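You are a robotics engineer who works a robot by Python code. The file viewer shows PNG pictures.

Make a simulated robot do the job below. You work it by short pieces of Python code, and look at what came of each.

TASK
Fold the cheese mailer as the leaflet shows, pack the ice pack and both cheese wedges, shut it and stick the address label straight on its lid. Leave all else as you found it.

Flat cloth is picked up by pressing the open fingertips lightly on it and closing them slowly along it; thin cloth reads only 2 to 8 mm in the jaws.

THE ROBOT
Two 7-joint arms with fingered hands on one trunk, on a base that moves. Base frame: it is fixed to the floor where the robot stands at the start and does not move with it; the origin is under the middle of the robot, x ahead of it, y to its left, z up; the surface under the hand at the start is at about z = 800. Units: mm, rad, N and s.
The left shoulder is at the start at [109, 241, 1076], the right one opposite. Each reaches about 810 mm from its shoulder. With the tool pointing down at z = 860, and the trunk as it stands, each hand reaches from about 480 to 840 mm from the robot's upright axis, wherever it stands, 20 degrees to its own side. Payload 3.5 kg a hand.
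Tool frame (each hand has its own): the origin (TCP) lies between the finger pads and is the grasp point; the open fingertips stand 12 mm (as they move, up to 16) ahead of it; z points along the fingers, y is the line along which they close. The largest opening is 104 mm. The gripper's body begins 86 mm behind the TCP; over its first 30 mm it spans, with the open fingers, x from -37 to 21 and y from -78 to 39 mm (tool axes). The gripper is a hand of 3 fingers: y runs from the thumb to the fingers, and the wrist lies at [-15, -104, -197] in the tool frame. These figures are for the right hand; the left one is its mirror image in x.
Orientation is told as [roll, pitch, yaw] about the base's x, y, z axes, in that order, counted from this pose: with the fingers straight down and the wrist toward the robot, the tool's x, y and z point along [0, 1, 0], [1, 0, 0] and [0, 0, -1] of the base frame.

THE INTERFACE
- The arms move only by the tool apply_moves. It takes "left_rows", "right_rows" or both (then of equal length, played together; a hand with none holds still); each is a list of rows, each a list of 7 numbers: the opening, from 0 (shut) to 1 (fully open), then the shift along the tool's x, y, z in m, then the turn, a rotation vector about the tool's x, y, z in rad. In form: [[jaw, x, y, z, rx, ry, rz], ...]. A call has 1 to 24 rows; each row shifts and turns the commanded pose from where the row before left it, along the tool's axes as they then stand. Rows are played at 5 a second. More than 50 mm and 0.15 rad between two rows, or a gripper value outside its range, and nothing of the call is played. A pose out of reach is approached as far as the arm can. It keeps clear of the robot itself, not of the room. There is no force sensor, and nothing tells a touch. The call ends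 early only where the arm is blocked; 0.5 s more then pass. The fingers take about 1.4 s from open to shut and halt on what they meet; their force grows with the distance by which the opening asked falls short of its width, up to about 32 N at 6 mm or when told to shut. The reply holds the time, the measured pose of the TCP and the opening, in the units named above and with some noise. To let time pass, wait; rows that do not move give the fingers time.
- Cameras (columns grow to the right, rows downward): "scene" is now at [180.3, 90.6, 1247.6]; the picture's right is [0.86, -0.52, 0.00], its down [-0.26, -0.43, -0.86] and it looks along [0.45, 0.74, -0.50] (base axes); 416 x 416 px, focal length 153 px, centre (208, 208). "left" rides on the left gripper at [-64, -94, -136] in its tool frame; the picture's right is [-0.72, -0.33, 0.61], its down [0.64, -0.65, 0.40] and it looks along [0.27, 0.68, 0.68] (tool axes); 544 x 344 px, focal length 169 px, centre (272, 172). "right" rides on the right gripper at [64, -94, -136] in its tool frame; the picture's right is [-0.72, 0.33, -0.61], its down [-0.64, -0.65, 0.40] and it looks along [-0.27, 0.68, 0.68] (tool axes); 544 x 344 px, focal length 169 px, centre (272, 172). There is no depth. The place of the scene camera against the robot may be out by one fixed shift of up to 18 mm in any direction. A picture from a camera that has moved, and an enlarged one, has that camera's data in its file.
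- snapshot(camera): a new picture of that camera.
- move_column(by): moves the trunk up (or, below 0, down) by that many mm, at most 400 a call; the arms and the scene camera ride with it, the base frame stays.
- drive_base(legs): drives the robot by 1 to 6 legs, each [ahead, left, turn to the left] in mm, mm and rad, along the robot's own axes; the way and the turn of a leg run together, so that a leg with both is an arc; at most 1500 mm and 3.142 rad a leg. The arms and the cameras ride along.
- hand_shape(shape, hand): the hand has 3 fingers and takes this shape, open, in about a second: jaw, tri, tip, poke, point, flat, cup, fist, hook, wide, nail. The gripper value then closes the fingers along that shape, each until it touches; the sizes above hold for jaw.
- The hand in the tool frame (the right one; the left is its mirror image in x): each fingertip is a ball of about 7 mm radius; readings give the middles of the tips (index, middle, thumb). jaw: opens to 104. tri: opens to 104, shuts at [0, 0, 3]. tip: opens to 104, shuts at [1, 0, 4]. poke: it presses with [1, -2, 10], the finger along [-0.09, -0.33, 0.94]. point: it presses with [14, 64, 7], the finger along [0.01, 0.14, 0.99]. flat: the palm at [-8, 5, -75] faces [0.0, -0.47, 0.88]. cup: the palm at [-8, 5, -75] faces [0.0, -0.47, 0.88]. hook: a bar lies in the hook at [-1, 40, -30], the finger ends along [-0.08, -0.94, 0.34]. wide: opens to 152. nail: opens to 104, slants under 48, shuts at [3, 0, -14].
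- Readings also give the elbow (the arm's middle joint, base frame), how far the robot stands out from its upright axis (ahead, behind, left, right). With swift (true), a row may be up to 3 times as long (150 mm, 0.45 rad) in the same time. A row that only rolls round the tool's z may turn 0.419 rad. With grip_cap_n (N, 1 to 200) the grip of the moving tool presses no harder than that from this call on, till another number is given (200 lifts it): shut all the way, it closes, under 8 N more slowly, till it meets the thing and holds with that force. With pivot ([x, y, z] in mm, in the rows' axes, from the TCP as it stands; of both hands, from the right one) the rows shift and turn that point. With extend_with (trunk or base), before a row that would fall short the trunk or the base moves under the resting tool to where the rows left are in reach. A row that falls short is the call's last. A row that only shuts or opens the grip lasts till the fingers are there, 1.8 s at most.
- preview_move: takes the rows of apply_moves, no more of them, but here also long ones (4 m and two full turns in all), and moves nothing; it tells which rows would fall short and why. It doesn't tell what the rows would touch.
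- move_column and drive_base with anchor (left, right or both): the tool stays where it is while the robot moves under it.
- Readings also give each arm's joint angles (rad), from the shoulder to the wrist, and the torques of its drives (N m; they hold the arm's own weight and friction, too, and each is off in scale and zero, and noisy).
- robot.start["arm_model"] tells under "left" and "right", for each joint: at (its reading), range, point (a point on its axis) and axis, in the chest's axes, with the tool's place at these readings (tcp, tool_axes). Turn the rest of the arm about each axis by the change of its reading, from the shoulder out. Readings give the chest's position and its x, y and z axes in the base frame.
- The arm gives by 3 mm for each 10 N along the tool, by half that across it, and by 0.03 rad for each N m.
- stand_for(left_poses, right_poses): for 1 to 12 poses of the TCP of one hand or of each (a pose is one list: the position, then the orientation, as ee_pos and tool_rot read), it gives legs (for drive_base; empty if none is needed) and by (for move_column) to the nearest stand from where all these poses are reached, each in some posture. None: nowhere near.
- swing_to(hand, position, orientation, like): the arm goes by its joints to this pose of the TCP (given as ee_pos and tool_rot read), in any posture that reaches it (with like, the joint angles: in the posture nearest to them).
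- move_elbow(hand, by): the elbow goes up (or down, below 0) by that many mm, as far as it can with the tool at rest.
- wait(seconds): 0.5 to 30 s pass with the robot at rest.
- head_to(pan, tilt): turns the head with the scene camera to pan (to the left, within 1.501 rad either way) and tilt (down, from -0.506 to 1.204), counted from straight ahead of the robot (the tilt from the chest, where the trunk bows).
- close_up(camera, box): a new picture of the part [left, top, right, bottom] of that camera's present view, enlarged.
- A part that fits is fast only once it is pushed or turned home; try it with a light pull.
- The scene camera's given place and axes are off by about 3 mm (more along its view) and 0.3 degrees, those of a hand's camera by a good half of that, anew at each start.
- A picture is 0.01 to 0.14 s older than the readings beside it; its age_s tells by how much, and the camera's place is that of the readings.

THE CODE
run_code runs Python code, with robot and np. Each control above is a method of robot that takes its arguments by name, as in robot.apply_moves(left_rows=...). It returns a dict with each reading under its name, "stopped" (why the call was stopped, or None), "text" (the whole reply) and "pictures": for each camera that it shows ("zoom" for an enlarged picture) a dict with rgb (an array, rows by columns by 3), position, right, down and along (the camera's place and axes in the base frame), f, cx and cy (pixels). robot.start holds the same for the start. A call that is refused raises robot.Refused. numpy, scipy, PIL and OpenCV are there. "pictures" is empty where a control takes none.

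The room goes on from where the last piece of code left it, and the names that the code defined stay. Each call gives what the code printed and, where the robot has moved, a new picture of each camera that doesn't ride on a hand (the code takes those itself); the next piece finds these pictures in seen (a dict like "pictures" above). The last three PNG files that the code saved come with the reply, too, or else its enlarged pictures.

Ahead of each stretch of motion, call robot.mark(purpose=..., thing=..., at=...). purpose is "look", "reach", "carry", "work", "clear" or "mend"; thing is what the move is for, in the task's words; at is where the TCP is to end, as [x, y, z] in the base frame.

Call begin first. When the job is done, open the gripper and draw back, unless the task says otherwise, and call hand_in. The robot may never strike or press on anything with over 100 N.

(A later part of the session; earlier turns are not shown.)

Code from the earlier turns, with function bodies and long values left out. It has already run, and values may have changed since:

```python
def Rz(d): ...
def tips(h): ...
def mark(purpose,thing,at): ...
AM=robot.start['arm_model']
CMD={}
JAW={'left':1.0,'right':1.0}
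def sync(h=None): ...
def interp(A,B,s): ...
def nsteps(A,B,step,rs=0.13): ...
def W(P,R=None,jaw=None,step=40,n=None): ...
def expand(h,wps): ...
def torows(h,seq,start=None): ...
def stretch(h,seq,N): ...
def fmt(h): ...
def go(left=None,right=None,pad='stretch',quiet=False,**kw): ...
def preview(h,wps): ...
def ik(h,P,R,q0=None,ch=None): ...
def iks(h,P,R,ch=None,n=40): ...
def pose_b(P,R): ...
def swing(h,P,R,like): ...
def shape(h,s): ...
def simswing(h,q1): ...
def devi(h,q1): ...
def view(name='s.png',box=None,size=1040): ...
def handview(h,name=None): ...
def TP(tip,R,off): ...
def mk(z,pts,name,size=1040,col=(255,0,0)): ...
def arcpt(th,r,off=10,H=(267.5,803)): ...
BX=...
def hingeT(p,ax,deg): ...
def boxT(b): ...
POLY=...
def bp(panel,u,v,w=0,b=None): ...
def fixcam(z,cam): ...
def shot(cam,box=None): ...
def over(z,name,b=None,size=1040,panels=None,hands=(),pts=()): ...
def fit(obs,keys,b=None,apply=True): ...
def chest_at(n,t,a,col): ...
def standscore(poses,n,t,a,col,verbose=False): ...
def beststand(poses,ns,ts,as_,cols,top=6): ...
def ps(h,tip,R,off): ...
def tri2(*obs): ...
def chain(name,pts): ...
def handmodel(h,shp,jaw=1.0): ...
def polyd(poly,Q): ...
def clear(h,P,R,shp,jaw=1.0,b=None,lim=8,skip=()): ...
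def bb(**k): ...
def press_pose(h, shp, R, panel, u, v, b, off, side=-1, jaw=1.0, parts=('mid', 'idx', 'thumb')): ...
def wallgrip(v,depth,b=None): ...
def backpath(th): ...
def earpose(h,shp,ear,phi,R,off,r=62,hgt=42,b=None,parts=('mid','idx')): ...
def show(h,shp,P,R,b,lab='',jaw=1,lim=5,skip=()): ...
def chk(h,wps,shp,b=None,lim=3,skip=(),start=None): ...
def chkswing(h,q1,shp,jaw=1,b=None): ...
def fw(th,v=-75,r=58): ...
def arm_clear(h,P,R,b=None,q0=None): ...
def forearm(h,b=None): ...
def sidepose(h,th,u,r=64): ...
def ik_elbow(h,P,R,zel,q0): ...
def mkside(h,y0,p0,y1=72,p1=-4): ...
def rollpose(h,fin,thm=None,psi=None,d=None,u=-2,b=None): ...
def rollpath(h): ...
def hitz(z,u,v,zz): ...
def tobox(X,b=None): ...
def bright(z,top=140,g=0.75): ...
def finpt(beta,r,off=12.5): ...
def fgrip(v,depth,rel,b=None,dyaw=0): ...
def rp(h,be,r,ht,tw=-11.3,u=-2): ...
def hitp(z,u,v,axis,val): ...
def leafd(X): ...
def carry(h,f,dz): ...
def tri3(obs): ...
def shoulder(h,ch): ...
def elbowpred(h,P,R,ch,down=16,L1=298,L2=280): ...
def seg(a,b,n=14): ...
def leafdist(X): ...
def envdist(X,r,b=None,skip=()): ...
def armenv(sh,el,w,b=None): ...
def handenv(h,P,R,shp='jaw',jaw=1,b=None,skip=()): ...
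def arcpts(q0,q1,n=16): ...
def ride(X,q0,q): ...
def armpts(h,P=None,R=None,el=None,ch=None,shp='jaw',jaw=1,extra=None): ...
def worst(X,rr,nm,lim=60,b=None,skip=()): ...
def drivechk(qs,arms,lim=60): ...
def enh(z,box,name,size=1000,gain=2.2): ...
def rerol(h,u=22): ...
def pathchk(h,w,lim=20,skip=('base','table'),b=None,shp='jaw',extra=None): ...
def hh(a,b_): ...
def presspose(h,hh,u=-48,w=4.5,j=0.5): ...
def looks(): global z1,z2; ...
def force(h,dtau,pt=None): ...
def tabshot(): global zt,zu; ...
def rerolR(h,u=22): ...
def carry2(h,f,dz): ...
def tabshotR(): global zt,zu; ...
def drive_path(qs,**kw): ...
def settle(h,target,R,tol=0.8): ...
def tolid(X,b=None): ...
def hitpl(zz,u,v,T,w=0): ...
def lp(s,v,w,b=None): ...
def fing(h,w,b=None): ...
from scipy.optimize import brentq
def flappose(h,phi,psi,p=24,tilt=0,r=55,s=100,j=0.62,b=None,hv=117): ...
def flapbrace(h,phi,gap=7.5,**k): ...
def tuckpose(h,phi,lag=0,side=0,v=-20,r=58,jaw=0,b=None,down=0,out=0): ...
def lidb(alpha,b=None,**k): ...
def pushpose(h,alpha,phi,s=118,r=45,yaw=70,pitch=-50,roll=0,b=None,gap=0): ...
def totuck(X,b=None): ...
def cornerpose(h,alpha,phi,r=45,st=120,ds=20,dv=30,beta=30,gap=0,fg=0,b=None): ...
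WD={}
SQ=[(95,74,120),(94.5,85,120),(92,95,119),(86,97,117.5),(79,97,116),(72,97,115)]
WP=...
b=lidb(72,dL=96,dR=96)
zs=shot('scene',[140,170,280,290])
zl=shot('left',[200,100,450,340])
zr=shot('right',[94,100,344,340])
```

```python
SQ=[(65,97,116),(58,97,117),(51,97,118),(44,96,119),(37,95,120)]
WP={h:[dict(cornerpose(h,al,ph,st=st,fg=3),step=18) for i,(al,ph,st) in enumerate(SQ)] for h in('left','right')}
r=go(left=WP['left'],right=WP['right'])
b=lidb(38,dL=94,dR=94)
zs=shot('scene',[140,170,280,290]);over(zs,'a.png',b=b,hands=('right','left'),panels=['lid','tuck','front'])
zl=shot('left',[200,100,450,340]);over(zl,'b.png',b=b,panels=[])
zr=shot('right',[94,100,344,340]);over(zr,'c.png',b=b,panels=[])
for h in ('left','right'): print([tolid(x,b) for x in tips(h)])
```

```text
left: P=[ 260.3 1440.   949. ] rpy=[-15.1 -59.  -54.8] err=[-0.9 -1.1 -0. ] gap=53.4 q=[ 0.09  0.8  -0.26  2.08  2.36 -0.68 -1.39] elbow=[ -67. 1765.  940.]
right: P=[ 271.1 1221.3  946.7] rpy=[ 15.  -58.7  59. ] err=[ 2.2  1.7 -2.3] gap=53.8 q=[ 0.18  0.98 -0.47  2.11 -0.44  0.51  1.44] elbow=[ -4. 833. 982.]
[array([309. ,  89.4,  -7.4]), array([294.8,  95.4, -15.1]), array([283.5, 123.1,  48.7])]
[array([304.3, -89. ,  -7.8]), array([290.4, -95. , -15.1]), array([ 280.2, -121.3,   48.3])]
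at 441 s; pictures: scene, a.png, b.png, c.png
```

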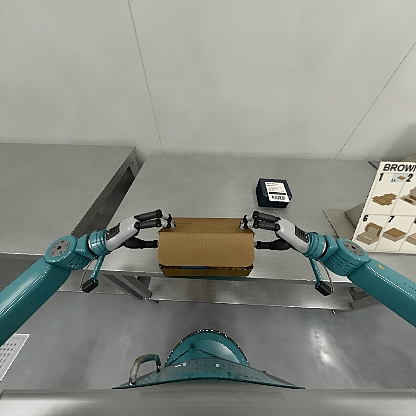

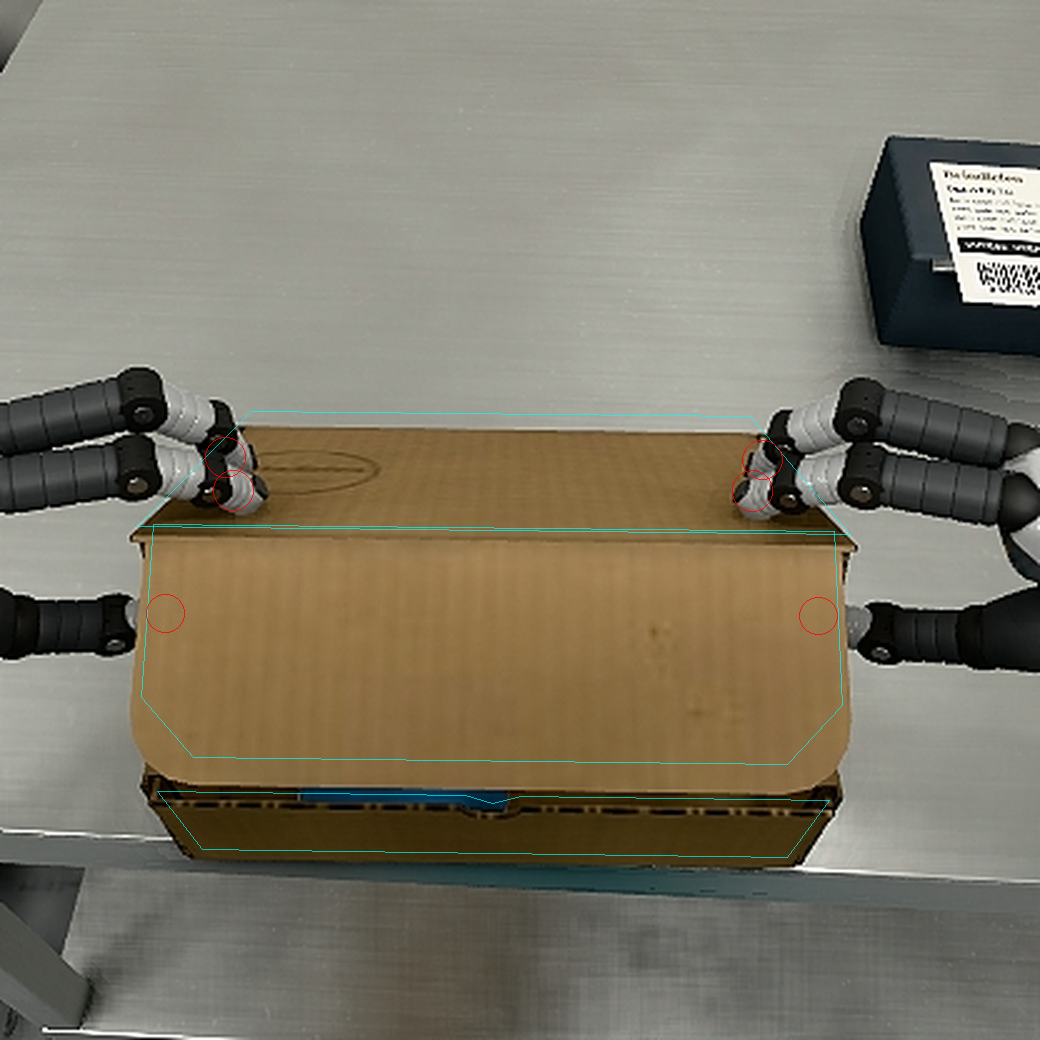

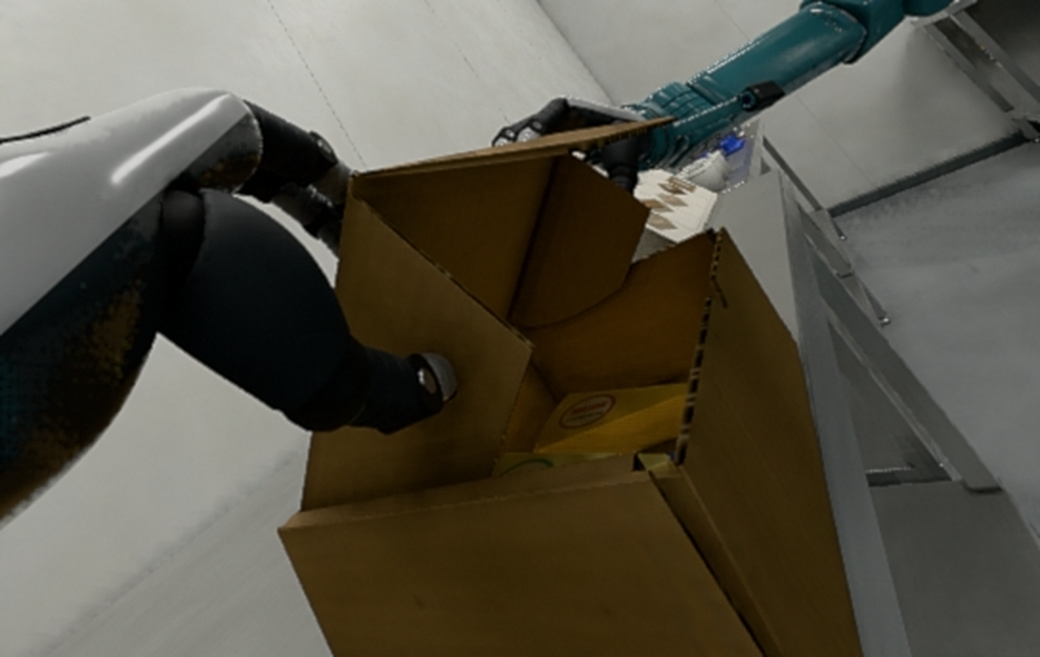

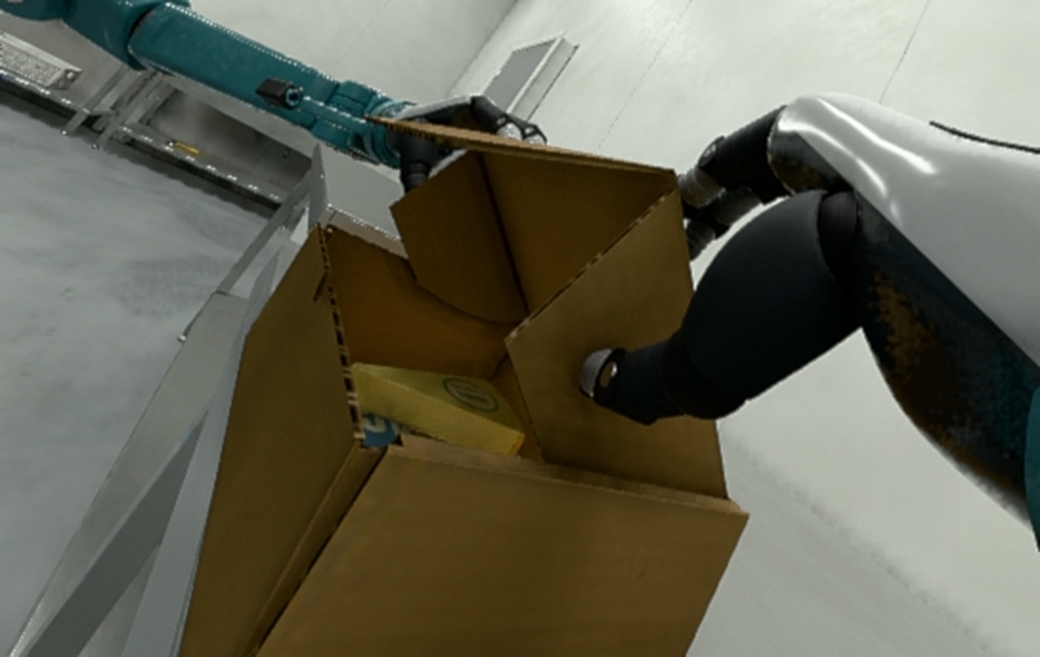

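```python
obs=[(zs,'front',(-163,123),(150,803)),(zs,'front',(-163,-123),(838,812)),(zs,'base',(-84,125),(191,858)),(zs,'base',(-84,-125),(799,866)),
(zs,'lid',(326,117),(133,538)),(zs,'lid',(326,-117),(855,549)),(zs,'lid',(163,117),(243,427)),(zs,'lid',(163,-117),(757,433)),
(zs,'tuck',(400,94),(190,783)),(zs,'tuck',(400,-94),(793,793)),
(zr,'dL',(295,188),(392,206)),(zr,'lid',(326,117),(478,150)),(zl,'dR',(295,-188),(648,207)),(zl,'lid',(326,-117),(560,152)),
(zr,'dR',(295,-188),(507,344)),(zr,'lid',(326,-117),(675,171)),(zl,'dL',(295,188),(532,346)),(zl,'lid',(326,117),(353,175)),
(zr,'front',(-163,123),(321,225)),(zl,'front',(-163,-123),(722,229)),(zr,'front',(-163,-123),(361,446)),(zl,'front',(-163,123),(679,464)),(zr,'tuck',(400,94),(368,119)),(zl,'tuck',(400,-94),(675,119))]
fit(obs,['n','t','yaw','lid','back','front','dL','dR','tuck'],b=b,apply=True)
print('alpha',180-BX['back']-BX['lid'])
over(zs,'a.png',hands=('right','left'),panels=['lid','tuck','front']);over(zl,'b.png');over(zr,'c.png')
print(lp(0,0,0),bp('front',-163,0,0),bp('tuck',400,0,-3))
```

```text
{'n': 286.6, 't': 1331.2, 'yaw': 1.9, 'lid': 52.8, 'back': 88.0, 'front': 87.1, 'dL': 95.6, 'dR': 92.5, 'tuck': 64.7} resid mm [  1.8  -1.7  -2.8  -1.4   2.    0.1  -2.5   0.4  -0.1  -2.1  -0.3  -2.8
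   2.9  -2.6  -2.4  -2.8  -2.3  -2.7   0.9  -3.1   0.    1.7   0.2 -10.6
   1.9   3.3   2.1  -9.3  -0.4   0.6  -0.4   2.4   0.5   0.8   3.5   3.4
  -0.5  -2.3  -0.1  -1.9  -1.2  -2.7  -0.2  -4.3  -1.8  -1.3   0.7   1.3]
alpha 39.2
[ 373.309 1334.076  881.952] [ 198.652 1328.282  881.899] [ 179.017 1327.631  955.823]
at 441 s; pictures: a.png, b.png, c.png
```

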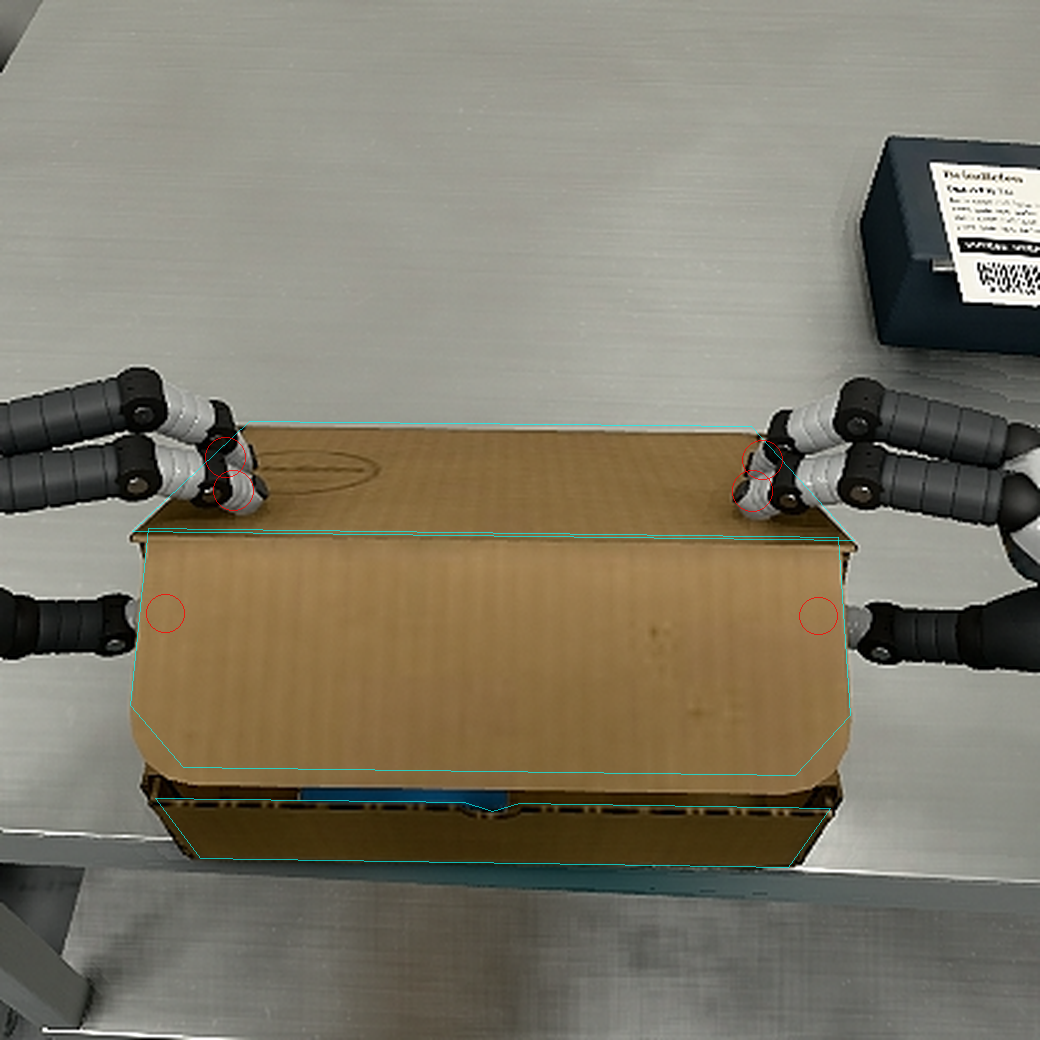

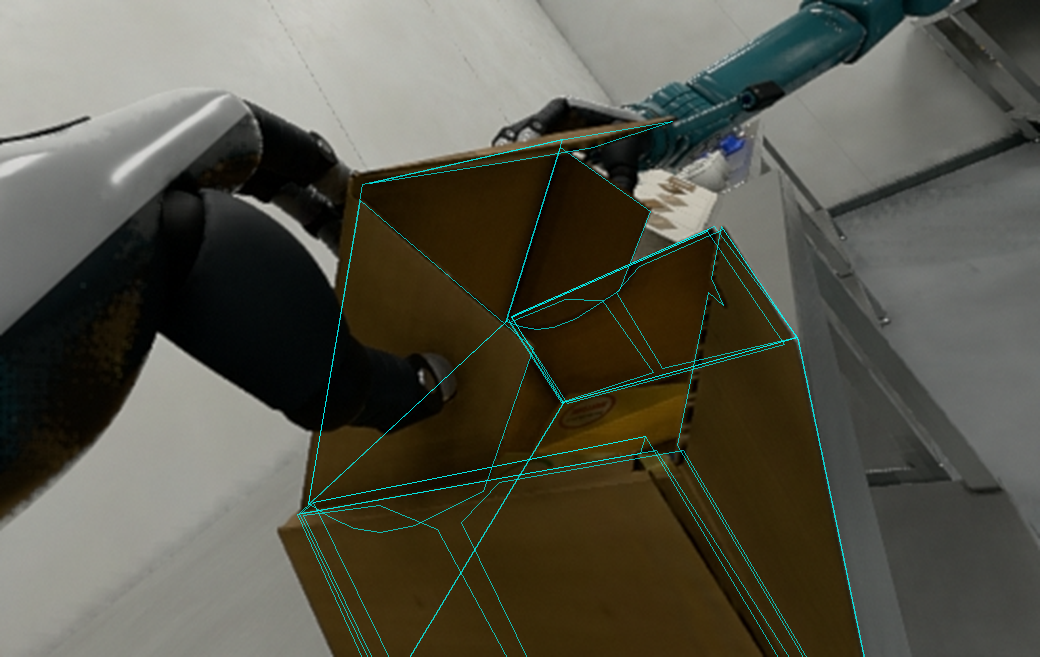

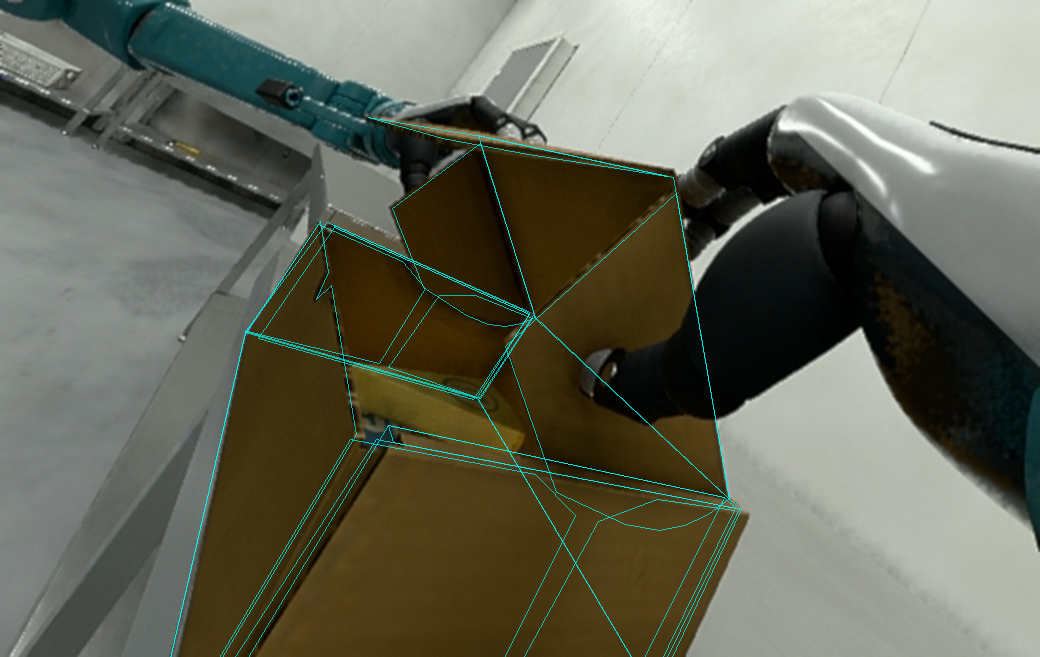

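```python
BX.update(dL=90,dR=90,tuck=65)
def backpose(alpha,st=74,v=40,side=55,j=0.8,gap=2,lift=0,b=None):
    bb_=lidb(alpha,b);Tb=boxT(bb_)['base'];eu,evv,ez=Tb[:3,0],Tb[:3,1],Tb[:3,2];th=lp(st,v,-10.5-lift,bb_);s_=np.radians(side)
    def mk(p):
        p=np.radians(p);y=eu*np.cos(p)-ez*np.sin(p);z=(-eu*np.sin(p)-ez*np.cos(p))*np.cos(s_)-evv*np.sin(s_)
        R=np.array([np.cross(y,z),y,z]).T;return W(TP(th,R,[0,-8-52*j,3]),R,jaw=j,step=14)
    def f(p):
        w=mk(p);Tk=boxT(bb_)['back']
        return min(-((w['P']+w['R']@np.array([x,7+52*j,4])-Tk[:3,3])@Tk[:3,2]) for x in(-6,11))-10-gap
    return mk(brentq(f,0,80))
h='left';lo,hi=np.array(AM[h]['range']).T
for side in(40,55,65):
    q=None
    for al in(39,30,20,10,0):
        w=backpose(al,side=side);q,e,el=ik(h,w['P'],w['R'],q)
        print(side,al,w['P'].round(),q.round(2),round(e,1),el.round(),np.minimum(q-lo,hi-q).min().round(2),clear(h,w['P'],w['R'],'jaw',w['jaw'],b=lidb(al,tuck=90),lim=8),[tobox(w['P']+w['R']@np.array([x,7+52*w['jaw'],4])).tolist() for x in(-6,11)])
def frame(z,y):
    z=np.array(z,float);z/=np.linalg.norm(z);y=np.array(y,float);y-=z*(y@z);y/=np.linalg.norm(y);return Rz(BX['yaw'])@np.array([np.cross(y,z),y,z]).T
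RG=frame([0.28,0.83,-0.48],[0.68,0.15,0.7])
def guidepose(alpha,phi,r=52,v=10,gap=0,R=None,b=None):
    R=RG if R is None else R;bb_=lidb(alpha,b,tuck=phi);T=boxT(bb_)['tuck']
    P=TP(bp('tuck',325+r,v,-10,bb_),R,[-11,7,4])
    N,C,rr=handmodel('right','jaw',0);L=(P+C@R.T-T[:3,3])@T[:3,:3];m=(L[:,0]>325)&(L[:,0]<400)&(abs(L[:,1])<112)
    d=(-L[m,2]-3-rr[m]).min();return W(P+T[:3,2]*(d-gap),R,0,step=12)
h='right';lo,hi=np.array(AM[h]['range']).T;q=None
for al,ph,r_ in[(39,65,52),(35,80,52),(31,95,52),(26,101,50),(20,98,34)]:
    w=guidepose(al,ph,r_);q,e,el=ik(h,w['P'],w['R'],q)
    print(al,ph,w['P'].round(),q.round(2),round(e,1),el.round(),np.minimum(q-lo,hi-q).min().round(2),clear(h,w['P'],w['R'],'jaw',0,b=lidb(al,tuck=ph),lim=20),bp('tuck',400,0,-3,lidb(al,tuck=ph)).round(1))
```

```text
40 39 [ 357. 1375.  902.] [ 1.28  0.55 -1.16  1.54  1.55 -1.31  1.31] 0.0 [ 175. 1701. 1050.] 0.69 mid/back:2 thumb/lid:-0 [[105.9, 34.8, 64.8], [98.0, 47.8, 57.2]]
40 30 [ 352. 1375.  898.] [ 1.31  0.62 -1.25  1.66  1.5  -1.18  1.35] 0.0 [ 168. 1718. 1059.] 0.83 mid/back:2 thumb/lid:0 [[105.0, 34.8, 64.1], [98.0, 47.8, 55.8]]
40 20 [ 348. 1375.  891.] [ 1.29  0.67 -1.28  1.76  1.39 -1.09  1.4 ] 0.0 [ 159. 1730. 1058.] 0.75 mid/back:2 idx/back:8 thumb/lid:-0 [[104.0, 34.8, 61.8], [97.8, 47.8, 52.7]]
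40 10 [ 345. 1375.  883.] [ 1.26  0.7  -1.28  1.83  1.28 -1.04  1.43] 0.0 [ 150. 1736. 1051.] 0.68 mid/back:2 idx/back:7 thumb/lid:-0 [[103.0, 34.8, 57.0], [97.7, 47.8, 47.5]]
40 0 [ 343. 1375.  873.] [ 1.21  0.71 -1.28  1.86  1.19 -1.    1.45] 0.0 [ 143. 1739. 1042.] 0.65 mid/back:2 idx/back:6 thumb/lid:-0 [[102.2, 34.8, 48.8], [97.4, 47.8, 39.0]]
55 39 [ 357. 1376.  903.] [ 1.    0.6  -0.88  1.68  1.42 -1.23  1.42] 0.0 [ 132. 1715.  996.] 0.78 mid/back:2 thumb/lid:-0 [[107.9, 35.7, 66.8], [98.0, 45.5, 57.0]]
55 30 [ 353. 1376.  898.] [ 1.    0.66 -0.94  1.77  1.37 -1.1   1.42] 0.0 [ 123. 1730. 1001.] 0.74 mid/back:2 thumb/lid:0 [[106.8, 35.7, 66.3], [97.9, 45.5, 55.5]]
55 20 [ 348. 1376.  891.] [ 0.96  0.71 -0.97  1.84  1.28 -1.01  1.43] 0.0 [ 112. 1739.  999.] 0.67 mid/back:2 thumb/lid:-0 [[105.4, 35.7, 64.1], [97.8, 45.5, 52.5]]
55 10 [ 345. 1376.  883.] [ 0.92  0.73 -0.98  1.89  1.2  -0.93  1.42] 0.0 [ 102. 1744.  994.] 0.62 mid/back:2 thumb/lid:-0 [[104.3, 35.7, 59.5], [97.7, 45.5, 47.2]]
55 0 [ 343. 1376.  873.] [ 0.88  0.74 -0.98  1.91  1.13 -0.88  1.41] 0.0 [  94. 1746.  988.] 0.61 palm/back:4 mid/back:2 idx/back:8 palm/lid:4 thumb/lid:-0 palm/eBL:7 palm/sL:7 palm/kL:8 palm/dL:6 [[103.3, 35.7, 51.3], [97.4, 45.5, 38.7]]
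65 39 [ 357. 1376.  903.] [ 0.8   0.58 -0.69  1.76  1.34 -1.17  1.47] 0.0 [ 100. 1712.  961.] 0.75 mid/back:2 thumb/lid:0 [[108.9, 36.6, 67.8], [98.0, 43.7, 56.9]]
65 30 [ 353. 1376.  898.] [ 0.77  0.64 -0.74  1.83  1.29 -1.06  1.45] 0.0 [  89. 1724.  962.] 0.69 mid/back:2 thumb/lid:0 [[107.6, 36.6, 67.4], [97.9, 43.7, 55.4]]
65 20 [ 348. 1376.  891.] [ 0.73  0.67 -0.75  1.88  1.23 -0.96  1.41] 0.0 [  76. 1731.  959.] 0.63 palm/back:6 mid/back:2 palm/lid:6 thumb/lid:-0 palm/sL:8 palm/dL:7 [[106.2, 36.6, 65.3], [97.8, 43.7, 52.3]]
65 10 [ 345. 1376.  883.] [ 0.68  0.68 -0.75  1.91  1.17 -0.88  1.37] 0.0 [  65. 1734.  954.] 0.6 palm/back:-1 mid/back:2 palm/lid:0 mid/lid:5 thumb/lid:-0 palm/eBL:2 mid/eBL:7 palm/sL:1 palm/kL:2 palm/iL:6 palm/dL:1 mid/dL:7 [[104.9, 36.6, 60.7], [97.7, 43.7, 47.0]]
65 0 [ 343. 1376.  873.] [ 0.64  0.68 -0.75  1.91  1.13 -0.82  1.33] 0.0 [  56. 1734.  949.] 0.6 palm/back:-8 mid/back:1 palm/lid:-4 mid/lid:3 thumb/lid:-0 palm/eBL:-6 mid/eBL:3 palm/sL:-8 mid/sL:7 palm/kL:-6 palm/iL:-0 palm/dL:-4 mid/dL:3 [[103.9, 36.6, 52.5], [97.4, 43.7, 38.5]]
39 65 [ 183. 1339.  974.] [-0.02  0.61 -0.76  2.51 -0.16 -0.31  1.01] 12.4 [-61. 915. 901.] 0.0 thumb/tuck:4 mid/tuck:-0 idx/tuck:13 [ 178.9 1327.6  954.8]
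35 80 [ 183. 1339.  949.] [-0.06  0.61 -0.76  2.5  -0.19 -0.31  1.  ] 0.2 [-73. 914. 903.] 0.01 thumb/tuck:9 mid/tuck:0 idx/tuck:14 [ 185.4 1327.8  925.2]
31 95 [ 189. 1339.  927.] [-0.08  0.6  -0.74  2.42 -0.21 -0.22  1.  ] 0.1 [-77. 916. 902.] 0.09 thumb/tuck:14 mid/tuck:0 idx/tuck:14 [ 198.6 1328.3  900.7]
26 101 [ 191. 1339.  912.] [-0.1   0.59 -0.73  2.37 -0.22 -0.17  1.  ] 0.1 [-82. 918. 901.] 0.15 thumb/front:16 mid/front:19 mid/lid:14 thumb/tuck:16 palm/tuck:19 mid/tuck:0 idx/tuck:13 [ 204.8 1328.5  882.7]
20 98 [ 190. 1339.  910.] [-0.1   0.59 -0.73  2.36 -0.23 -0.16  1.01] 0.1 [-83. 918. 901.] 0.15 thumb/front:15 mid/front:18 mid/lid:5 idx/lid:18 thumb/tuck:16 mid/tuck:0 idx/tuck:13 [ 201.9 1328.4  865.9]
at 441 s; pictures: none, as the robot has not moved
```

```python
RG=frame([0.2,0.9,-0.38],[0.62,0.18,0.76])
h='right';lo,hi=np.array(AM[h]['range']).T;q=None
for al,ph,r_,gp in[(35,65,52,18),(35,65,52,0),(33,80,52,0),(30,95,52,0),(26,101,50,0),(20,98,34,0)]:
    w=guidepose(al,ph,r_,gap=gp);q,e,el=ik(h,w['P'],w['R'],q)
    print(al,ph,w['P'].round(),q.round(2),round(e,1),el.round(),np.minimum(q-lo,hi-q).min().round(2),clear(h,w['P'],w['R'],'jaw',0,b=lidb(al,tuck=ph),lim=20))
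T=boxT(BX)['lid'];es,ev,ew=T[:3,0],T[:3,1],T[:3,2]
P,R=CMD['left'];wb=backpose(39,side=48,gap=4);wb0=backpose(39,side=48,gap=12,lift=16)
f=lambda a:interp((P,R),(wb['P'],wb['R']),a)[1]
WL=[W(P+ev*22-ew*10,R,0.6,step=14),W(P+ev*48-ew*48-es*20,f(0.15),0.65,step=25),W(wb0['P']+ev*62+np.array([0,0,42]),f(0.75),0.8,step=25),dict(wb0,P=wb0['P']+[0,0,6],step=25),dict(wb,step=10)]
for i,(P_,R_,j) in enumerate(expand('left',WL)): print(i,tolid(P_),round(j,2),clear('left',P_,R_,'jaw',j,lim=10))
pathchk('left',WL,lim=25,skip=tuple(POLY)+('table',))
print(hh(armpts('left',wb['P'],wb['R'],jaw=0.8),armpts('right',jaw=0.5)))
```

```text
35 65 [ 168. 1337.  976.] [ 0.03  0.74 -0.8   2.5  -0.43 -0.14  1.36] 0.2 [-45. 885. 921.] 0.01 mid/tuck:18
35 65 [ 177. 1337.  961.] [ 0.02  0.71 -0.78  2.43 -0.42 -0.07  1.34] 0.1 [-48. 890. 917.] 0.08 thumb/tuck:4 mid/tuck:-0 idx/tuck:14
33 80 [ 181. 1337.  942.] [-0.01  0.69 -0.76  2.37 -0.41 -0.    1.32] 0.1 [-56. 896. 913.] 0.15 thumb/tuck:9 mid/tuck:-0 idx/tuck:15
30 95 [ 188. 1337.  923.] [-0.02  0.66 -0.74  2.29 -0.4   0.06  1.29] 0.0 [-60. 903. 909.] 0.22 mid/lid:20 thumb/tuck:13 palm/tuck:19 mid/tuck:-0 idx/tuck:15
26 101 [ 191. 1337.  911.] [-0.03  0.64 -0.73  2.24 -0.39  0.11  1.27] 0.0 [-63. 907. 906.] 0.27 thumb/front:15 mid/front:19 palm/lid:13 mid/lid:12 thumb/tuck:15 palm/tuck:11 mid/tuck:0 idx/tuck:15
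20 98 [ 190. 1337.  910.] [-0.04  0.64 -0.73  2.24 -0.38  0.11  1.26] 0.0 [-64. 907. 906.] 0.27 thumb/front:15 mid/front:18 palm/lid:14 mid/lid:4 idx/lid:19 thumb/tuck:16 palm/tuck:13 mid/tuck:0 idx/tuck:15
0 [289.5 121.7  11.6] 0.56 idx/lid:5 thumb/dL:8
1 [289.5 132.7   6.6] 0.6 
2 [282.8 141.3  -6.1] 0.62 
3 [276.1 150.  -18.8] 0.63 
4 [269.5 158.7 -31.4] 0.65 
5 [263.9 153.2 -33.8] 0.67 
6 [258.4 147.8 -36.2] 0.68 
7 [252.9 142.3 -38.6] 0.7 
8 [247.3 136.9 -41. ] 0.71 
9 [241.8 131.4 -43.4] 0.73 
10 [236.3 126.  -45.8] 0.74 
11 [230.7 120.6 -48.2] 0.76 
12 [225.2 115.1 -50.6] 0.77 
13 [219.7 109.7 -53. ] 0.79 
14 [214.1 104.2 -55.3] 0.8 
15 [208.4  88.7 -48.4] 0.8 
16 [202.7  73.2 -41.4] 0.8 
17 [197.1  57.7 -34.4] 0.8 
18 [191.4  42.2 -27.4] 0.8 
19 [189.4  42.2 -17.7] 0.8 mid/back:8
20 [187.5  42.2  -7.9] 0.8 mid/back:4 thumb/lid:-0
left 21 {}
left every row is in reach
left fingertips at the last pose, as now bent (base frame): [[-23.0, 1421.0, 881.0], [-36.0, 1430.0, 872.0], [-75.0, 1411.0, 927.0]]
(129, np.str_('thumb'), np.str_('idx'))
at 441 s; pictures: scene
```

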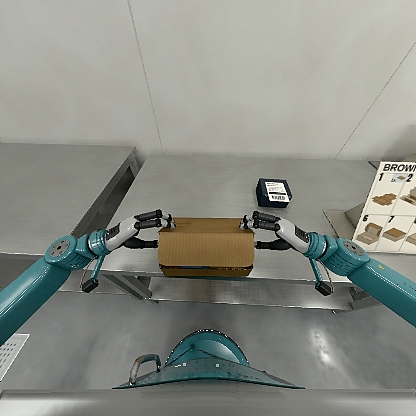

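```python
mark('reach','lid and back wall of the mailer',wb['P'])
r=go(left=WL)
zs=shot('scene',[140,170,280,290]);over(zs,'a.png',hands=('right','left'),panels=['lid','tuck','front'])
zl=shot('left',[150,60,450,340]);over(zl,'b.png',panels=['lid','back'],hands=('left',))
zr=shot('right',[94,100,344,340]);over(zr,'c.png',panels=[])
print([tolid(x) for x in tips('left')],[tobox(x) for x in tips('left')])
```

```text
left: P=[ 357.2 1373.7  904.4] rpy=[-47.9  44.3   1.9] err=[-0.7 -2.1  0.9] gap=84.9 q=[ 1.36  0.67 -1.35  1.64  1.65 -1.04  1.38] elbow=[ 166. 1727. 1070.]
[array([140.3,  33.6,  -4.5]), array([139.9,  44.8,   7.6]), array([238. ,  38.3, -10.8])] [array([107.2,  33.6,  68.1]), array([99.8, 44.8, 58.5]), array([ 35.5,  38.3, 134.7])]
at 446 s; pictures: scene, a.png, b.png, c.png
```

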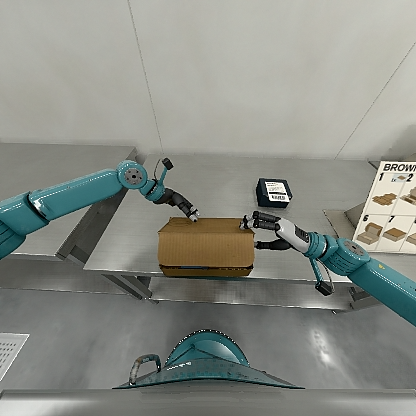

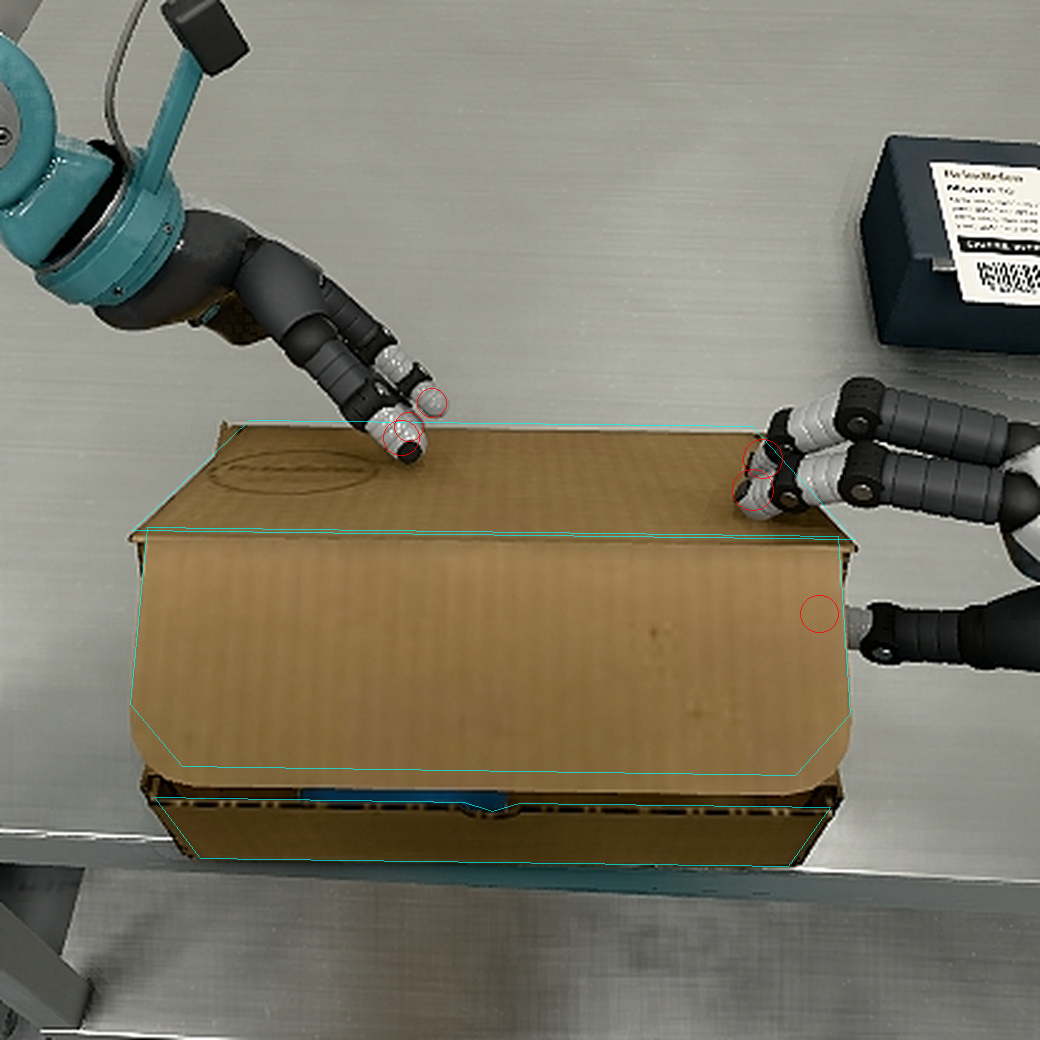

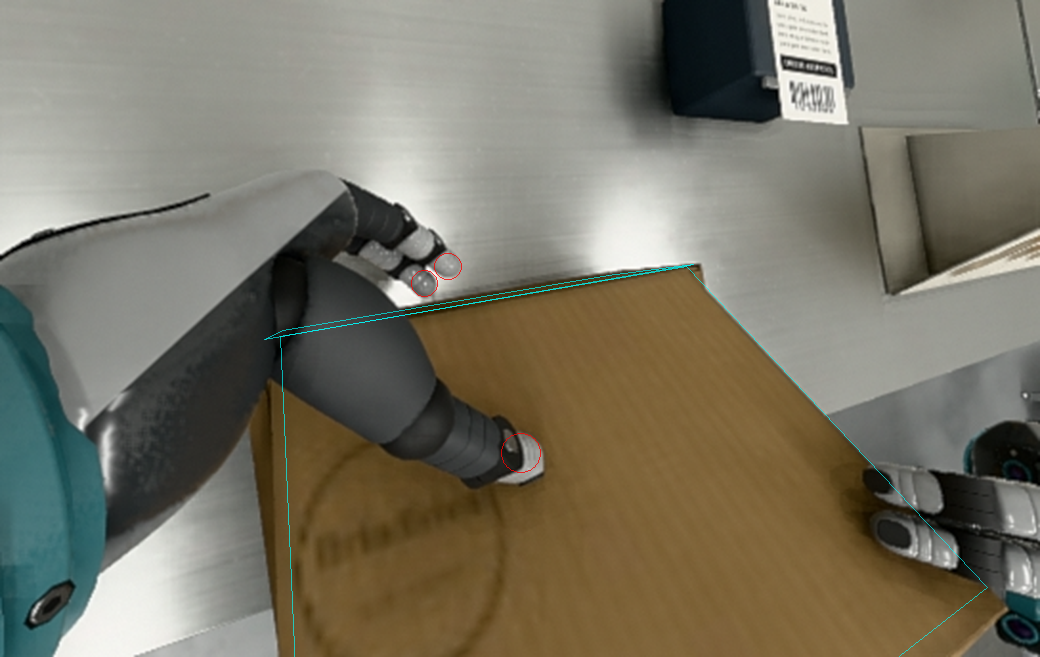

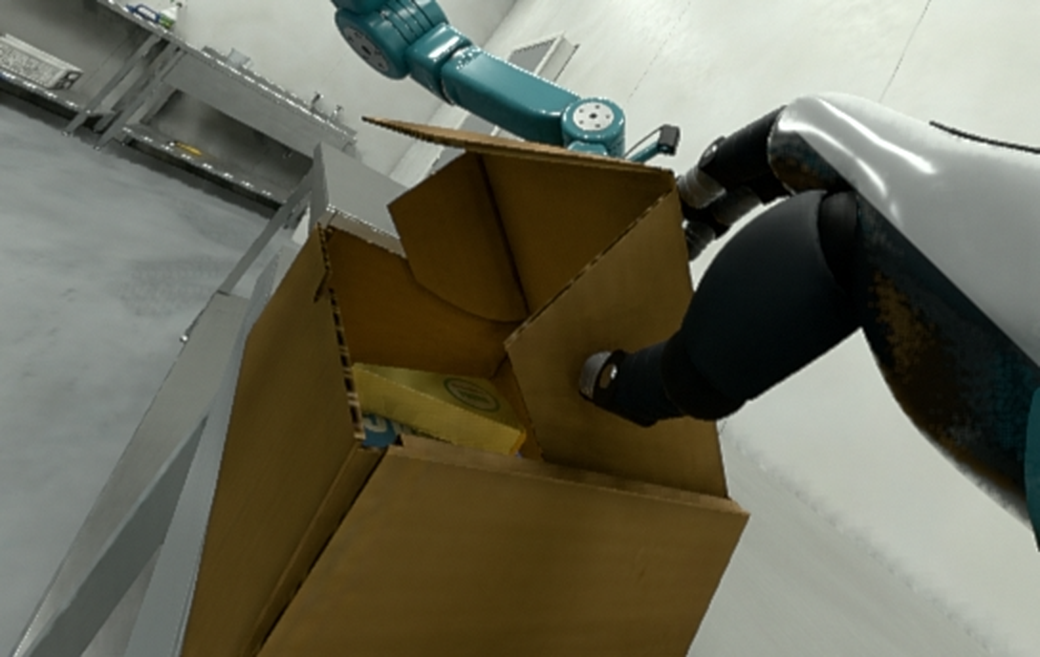

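```python
P,R=CMD['right'];b=lidb(36,tuck=65)
wq=guidepose(35,65,50,v=5,gap=14)
f=lambda a:interp((P,R),(wq['P'],wq['R']),a)[1]
WRg=[W(P-ev*24-ew*8,R,0.55,step=14),W(P-ev*50-ew*12+es*40,f(0.35),0.3,step=25),W(wq['P']-ev*125+[-4,0,2],f(0.9),0.0,step=28),dict(wq,step=32)]
for i,(P_,R_,j) in enumerate(expand('right',WRg)): print(i,P_.round(),round(j,2),clear('right',P_,R_,'jaw',j,b=b,lim=12))
pathchk('right',WRg+[guidepose(33,80,52,v=5),guidepose(26,101,50,v=5)],lim=25,skip=tuple(POLY)+('table',))
```

```text
0 [ 272. 1208.  952.] 0.54 idx/lid:11 thumb/dR:9
1 [ 275. 1196.  955.] 0.55 
2 [ 261. 1182.  969.] 0.43 
3 [ 247. 1169.  984.] 0.3 
4 [ 228. 1178.  982.] 0.22 
5 [ 210. 1188.  980.] 0.15 
6 [ 191. 1197.  978.] 0.08 
7 [ 172. 1207.  976.] 0.0 
8 [ 172. 1238.  975.] 0.0 
9 [ 172. 1269.  975.] 0.0 
10 [ 172. 1301.  974.] 0.0 
11 [ 172. 1332.  974.] 0.0 mid/tuck:12
right 18 {}
right right hand would fall short: row 4, 5 (row 4: the arm would meet the robot's body; short by 26.0 mm and 0.017 rad; another posture of the arm reaches the last pose; with extend_with the robot looks for a place from which the rows are in reach)
right fingertips at the last pose, as now bent (base frame): [[-185.0, 1351.0, 937.0], [-170.0, 1348.0, 928.0], [-216.0, 1323.0, 881.0]]
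at 446 s; pictures: scene
```

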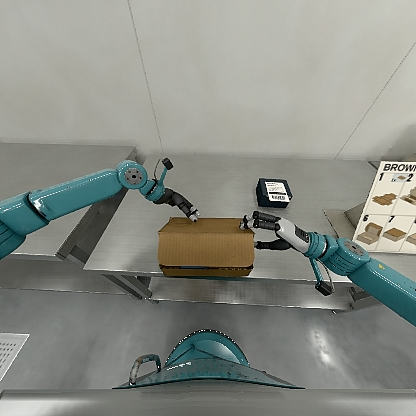

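```python
def pv(h,wps):
    cur=CMD[h];seq=[];j=JAW[h]
    for w in wps:
        cur=(w['P'],w['R']);seq.append((cur[0],cur[1],j))
    t=robot.preview_move(**{h+'_rows':torows(h,seq)})['text'];return t.split('\n')[0][:170]
for zz,yy in[([0.2,0.9,-0.38],[0.62,0.18,0.76]),([0.1,0.92,-0.38],[0.55,0.26,0.79]),([0.05,0.88,-0.47],[0.5,0.38,0.78]),([0.15,0.96,-0.22],[0.5,0.12,0.86])]:
  for v in(5,-20,-40):
    Rg=frame(zz,yy);wq=guidepose(35,65,50,v=v,gap=12,R=Rg);w2=guidepose(26,101,50,v=v,R=Rg)
    ws=[WRg[0],WRg[1],W(wq['P']-ev*(120+v),Rg),wq,guidepose(33,80,52,v=v,R=Rg),w2]
    print(zz,v,w2['P'].round(),pv('right',ws),'|',clear('right',w2['P'],Rg,'jaw',0,b=lidb(26,tuck=101),lim=10))
```

```text
[0.2, 0.9, -0.38] 5 [ 191. 1332.  911.] right hand would fall short: row 4, 5 (row 4: the arm would meet the robot's body; short by 24.0 mm and 0.0 rad; another posture of the arm reaches the last pose; with ex | mid/tuck:0
[0.2, 0.9, -0.38] -20 [ 192. 1307.  911.] every row is in reach | mid/tuck:0
[0.2, 0.9, -0.38] -40 [ 192. 1287.  911.] every row is in reach | mid/tuck:0
[0.1, 0.92, -0.38] 5 [ 191. 1331.  910.] every row is in reach | palm/lid:6 mid/lid:7 palm/tuck:4 mid/tuck:0
[0.1, 0.92, -0.38] -20 [ 192. 1306.  910.] every row is in reach | palm/lid:6 mid/lid:7 palm/tuck:4 mid/tuck:-0
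[0.1, 0.92, -0.38] -40 [ 192. 1286.  910.] every row is in reach | palm/lid:6 mid/lid:7 palm/tuck:5 mid/tuck:0
[0.05, 0.88, -0.47] 5 [ 191. 1330.  910.] every row is in reach | palm/lid:6 mid/lid:5 palm/tuck:5 mid/tuck:0
[0.05, 0.88, -0.47] -20 [ 192. 1305.  910.] every row is in reach | palm/lid:6 mid/lid:5 palm/tuck:5 mid/tuck:0
[0.05, 0.88, -0.47] -40 [ 193. 1285.  910.] every row is in reach | palm/lid:6 mid/lid:5 palm/tuck:5 mid/tuck:0
[0.15, 0.96, -0.22] 5 [ 191. 1331.  909.] every row is in reach | palm/tuck:6 mid/tuck:0
[0.15, 0.96, -0.22] -20 [ 192. 1306.  909.] every row is in reach | palm/tuck:6 mid/tuck:0
[0.15, 0.96, -0.22] -40 [ 192. 1286.  909.] every row is in reach | palm/tuck:9 mid/tuck:0
at 446 s; pictures: scene
```

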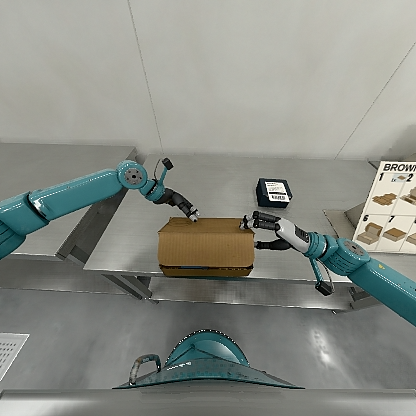

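```python
RG=frame([0.17,0.92,-0.35],[0.59,0.18,0.79]);VG=-15
P,R=CMD['right']
wq=guidepose(35.5,65,50,v=VG,gap=12)
f=lambda a:interp((P,R),(wq['P'],wq['R']),a)[1]
WRg=[W(P-ev*24-ew*8,R,0.55,step=14),W(P-ev*50-ew*12+es*40,f(0.35),0.25,step=22),W(wq['P']-ev*108+[-3,0,3],f(0.9),0.0,step=24),dict(wq,step=30)]
print(pv('right',WRg+[guidepose(33,80,52,v=VG),guidepose(26,101,50,v=VG)]),[ (i,c) for i,c in enumerate(clear('right',P_,R_,'jaw',j,b=lidb(37,tuck=65),lim=9) for P_,R_,j in expand('right',WRg)) if c])
mark('reach','tuck flap of the lid',wq['P'])
r=go(right=WRg,left=[backpose(33,side=48,gap=3)])
b=lidb(35,tuck=65)
zs=shot('scene',[140,170,280,290]);over(zs,'a.png',b=b,hands=('right','left'),panels=['lid','tuck','front'])
zl=shot('left',[150,60,450,340]);over(zl,'b.png',b=b,panels=['lid','back'],hands=('left',))
zr=shot('right',[124,80,404,340]);over(zr,'c.png',b=b,panels=['lid','tuck','front'],hands=('right',))
```

```text
every row is in reach [(0, 'idx/lid:8 thumb/dR:9'), (12, 'mid/tuck:9')]
left: P=[ 355.  1374.3  900.6] rpy=[-48.   40.9   2.1] err=[ 0.5 -1.4  0.4] gap=81.2 q=[ 1.35  0.7  -1.35  1.69  1.58 -1.    1.4 ] elbow=[ 159. 1733. 1067.]
right: P=[ 175.6 1313.5  970.6] rpy=[ 55.3 -51.7  19.8] err=[ 1.4  2.3 -2.6] gap=0.2 q=[-0.02  0.79 -0.68  2.44 -0.3   0.05  1.3 ] elbow=[-51. 869. 933.]
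at 449 s; pictures: scene, a.png, b.png, c.png
```

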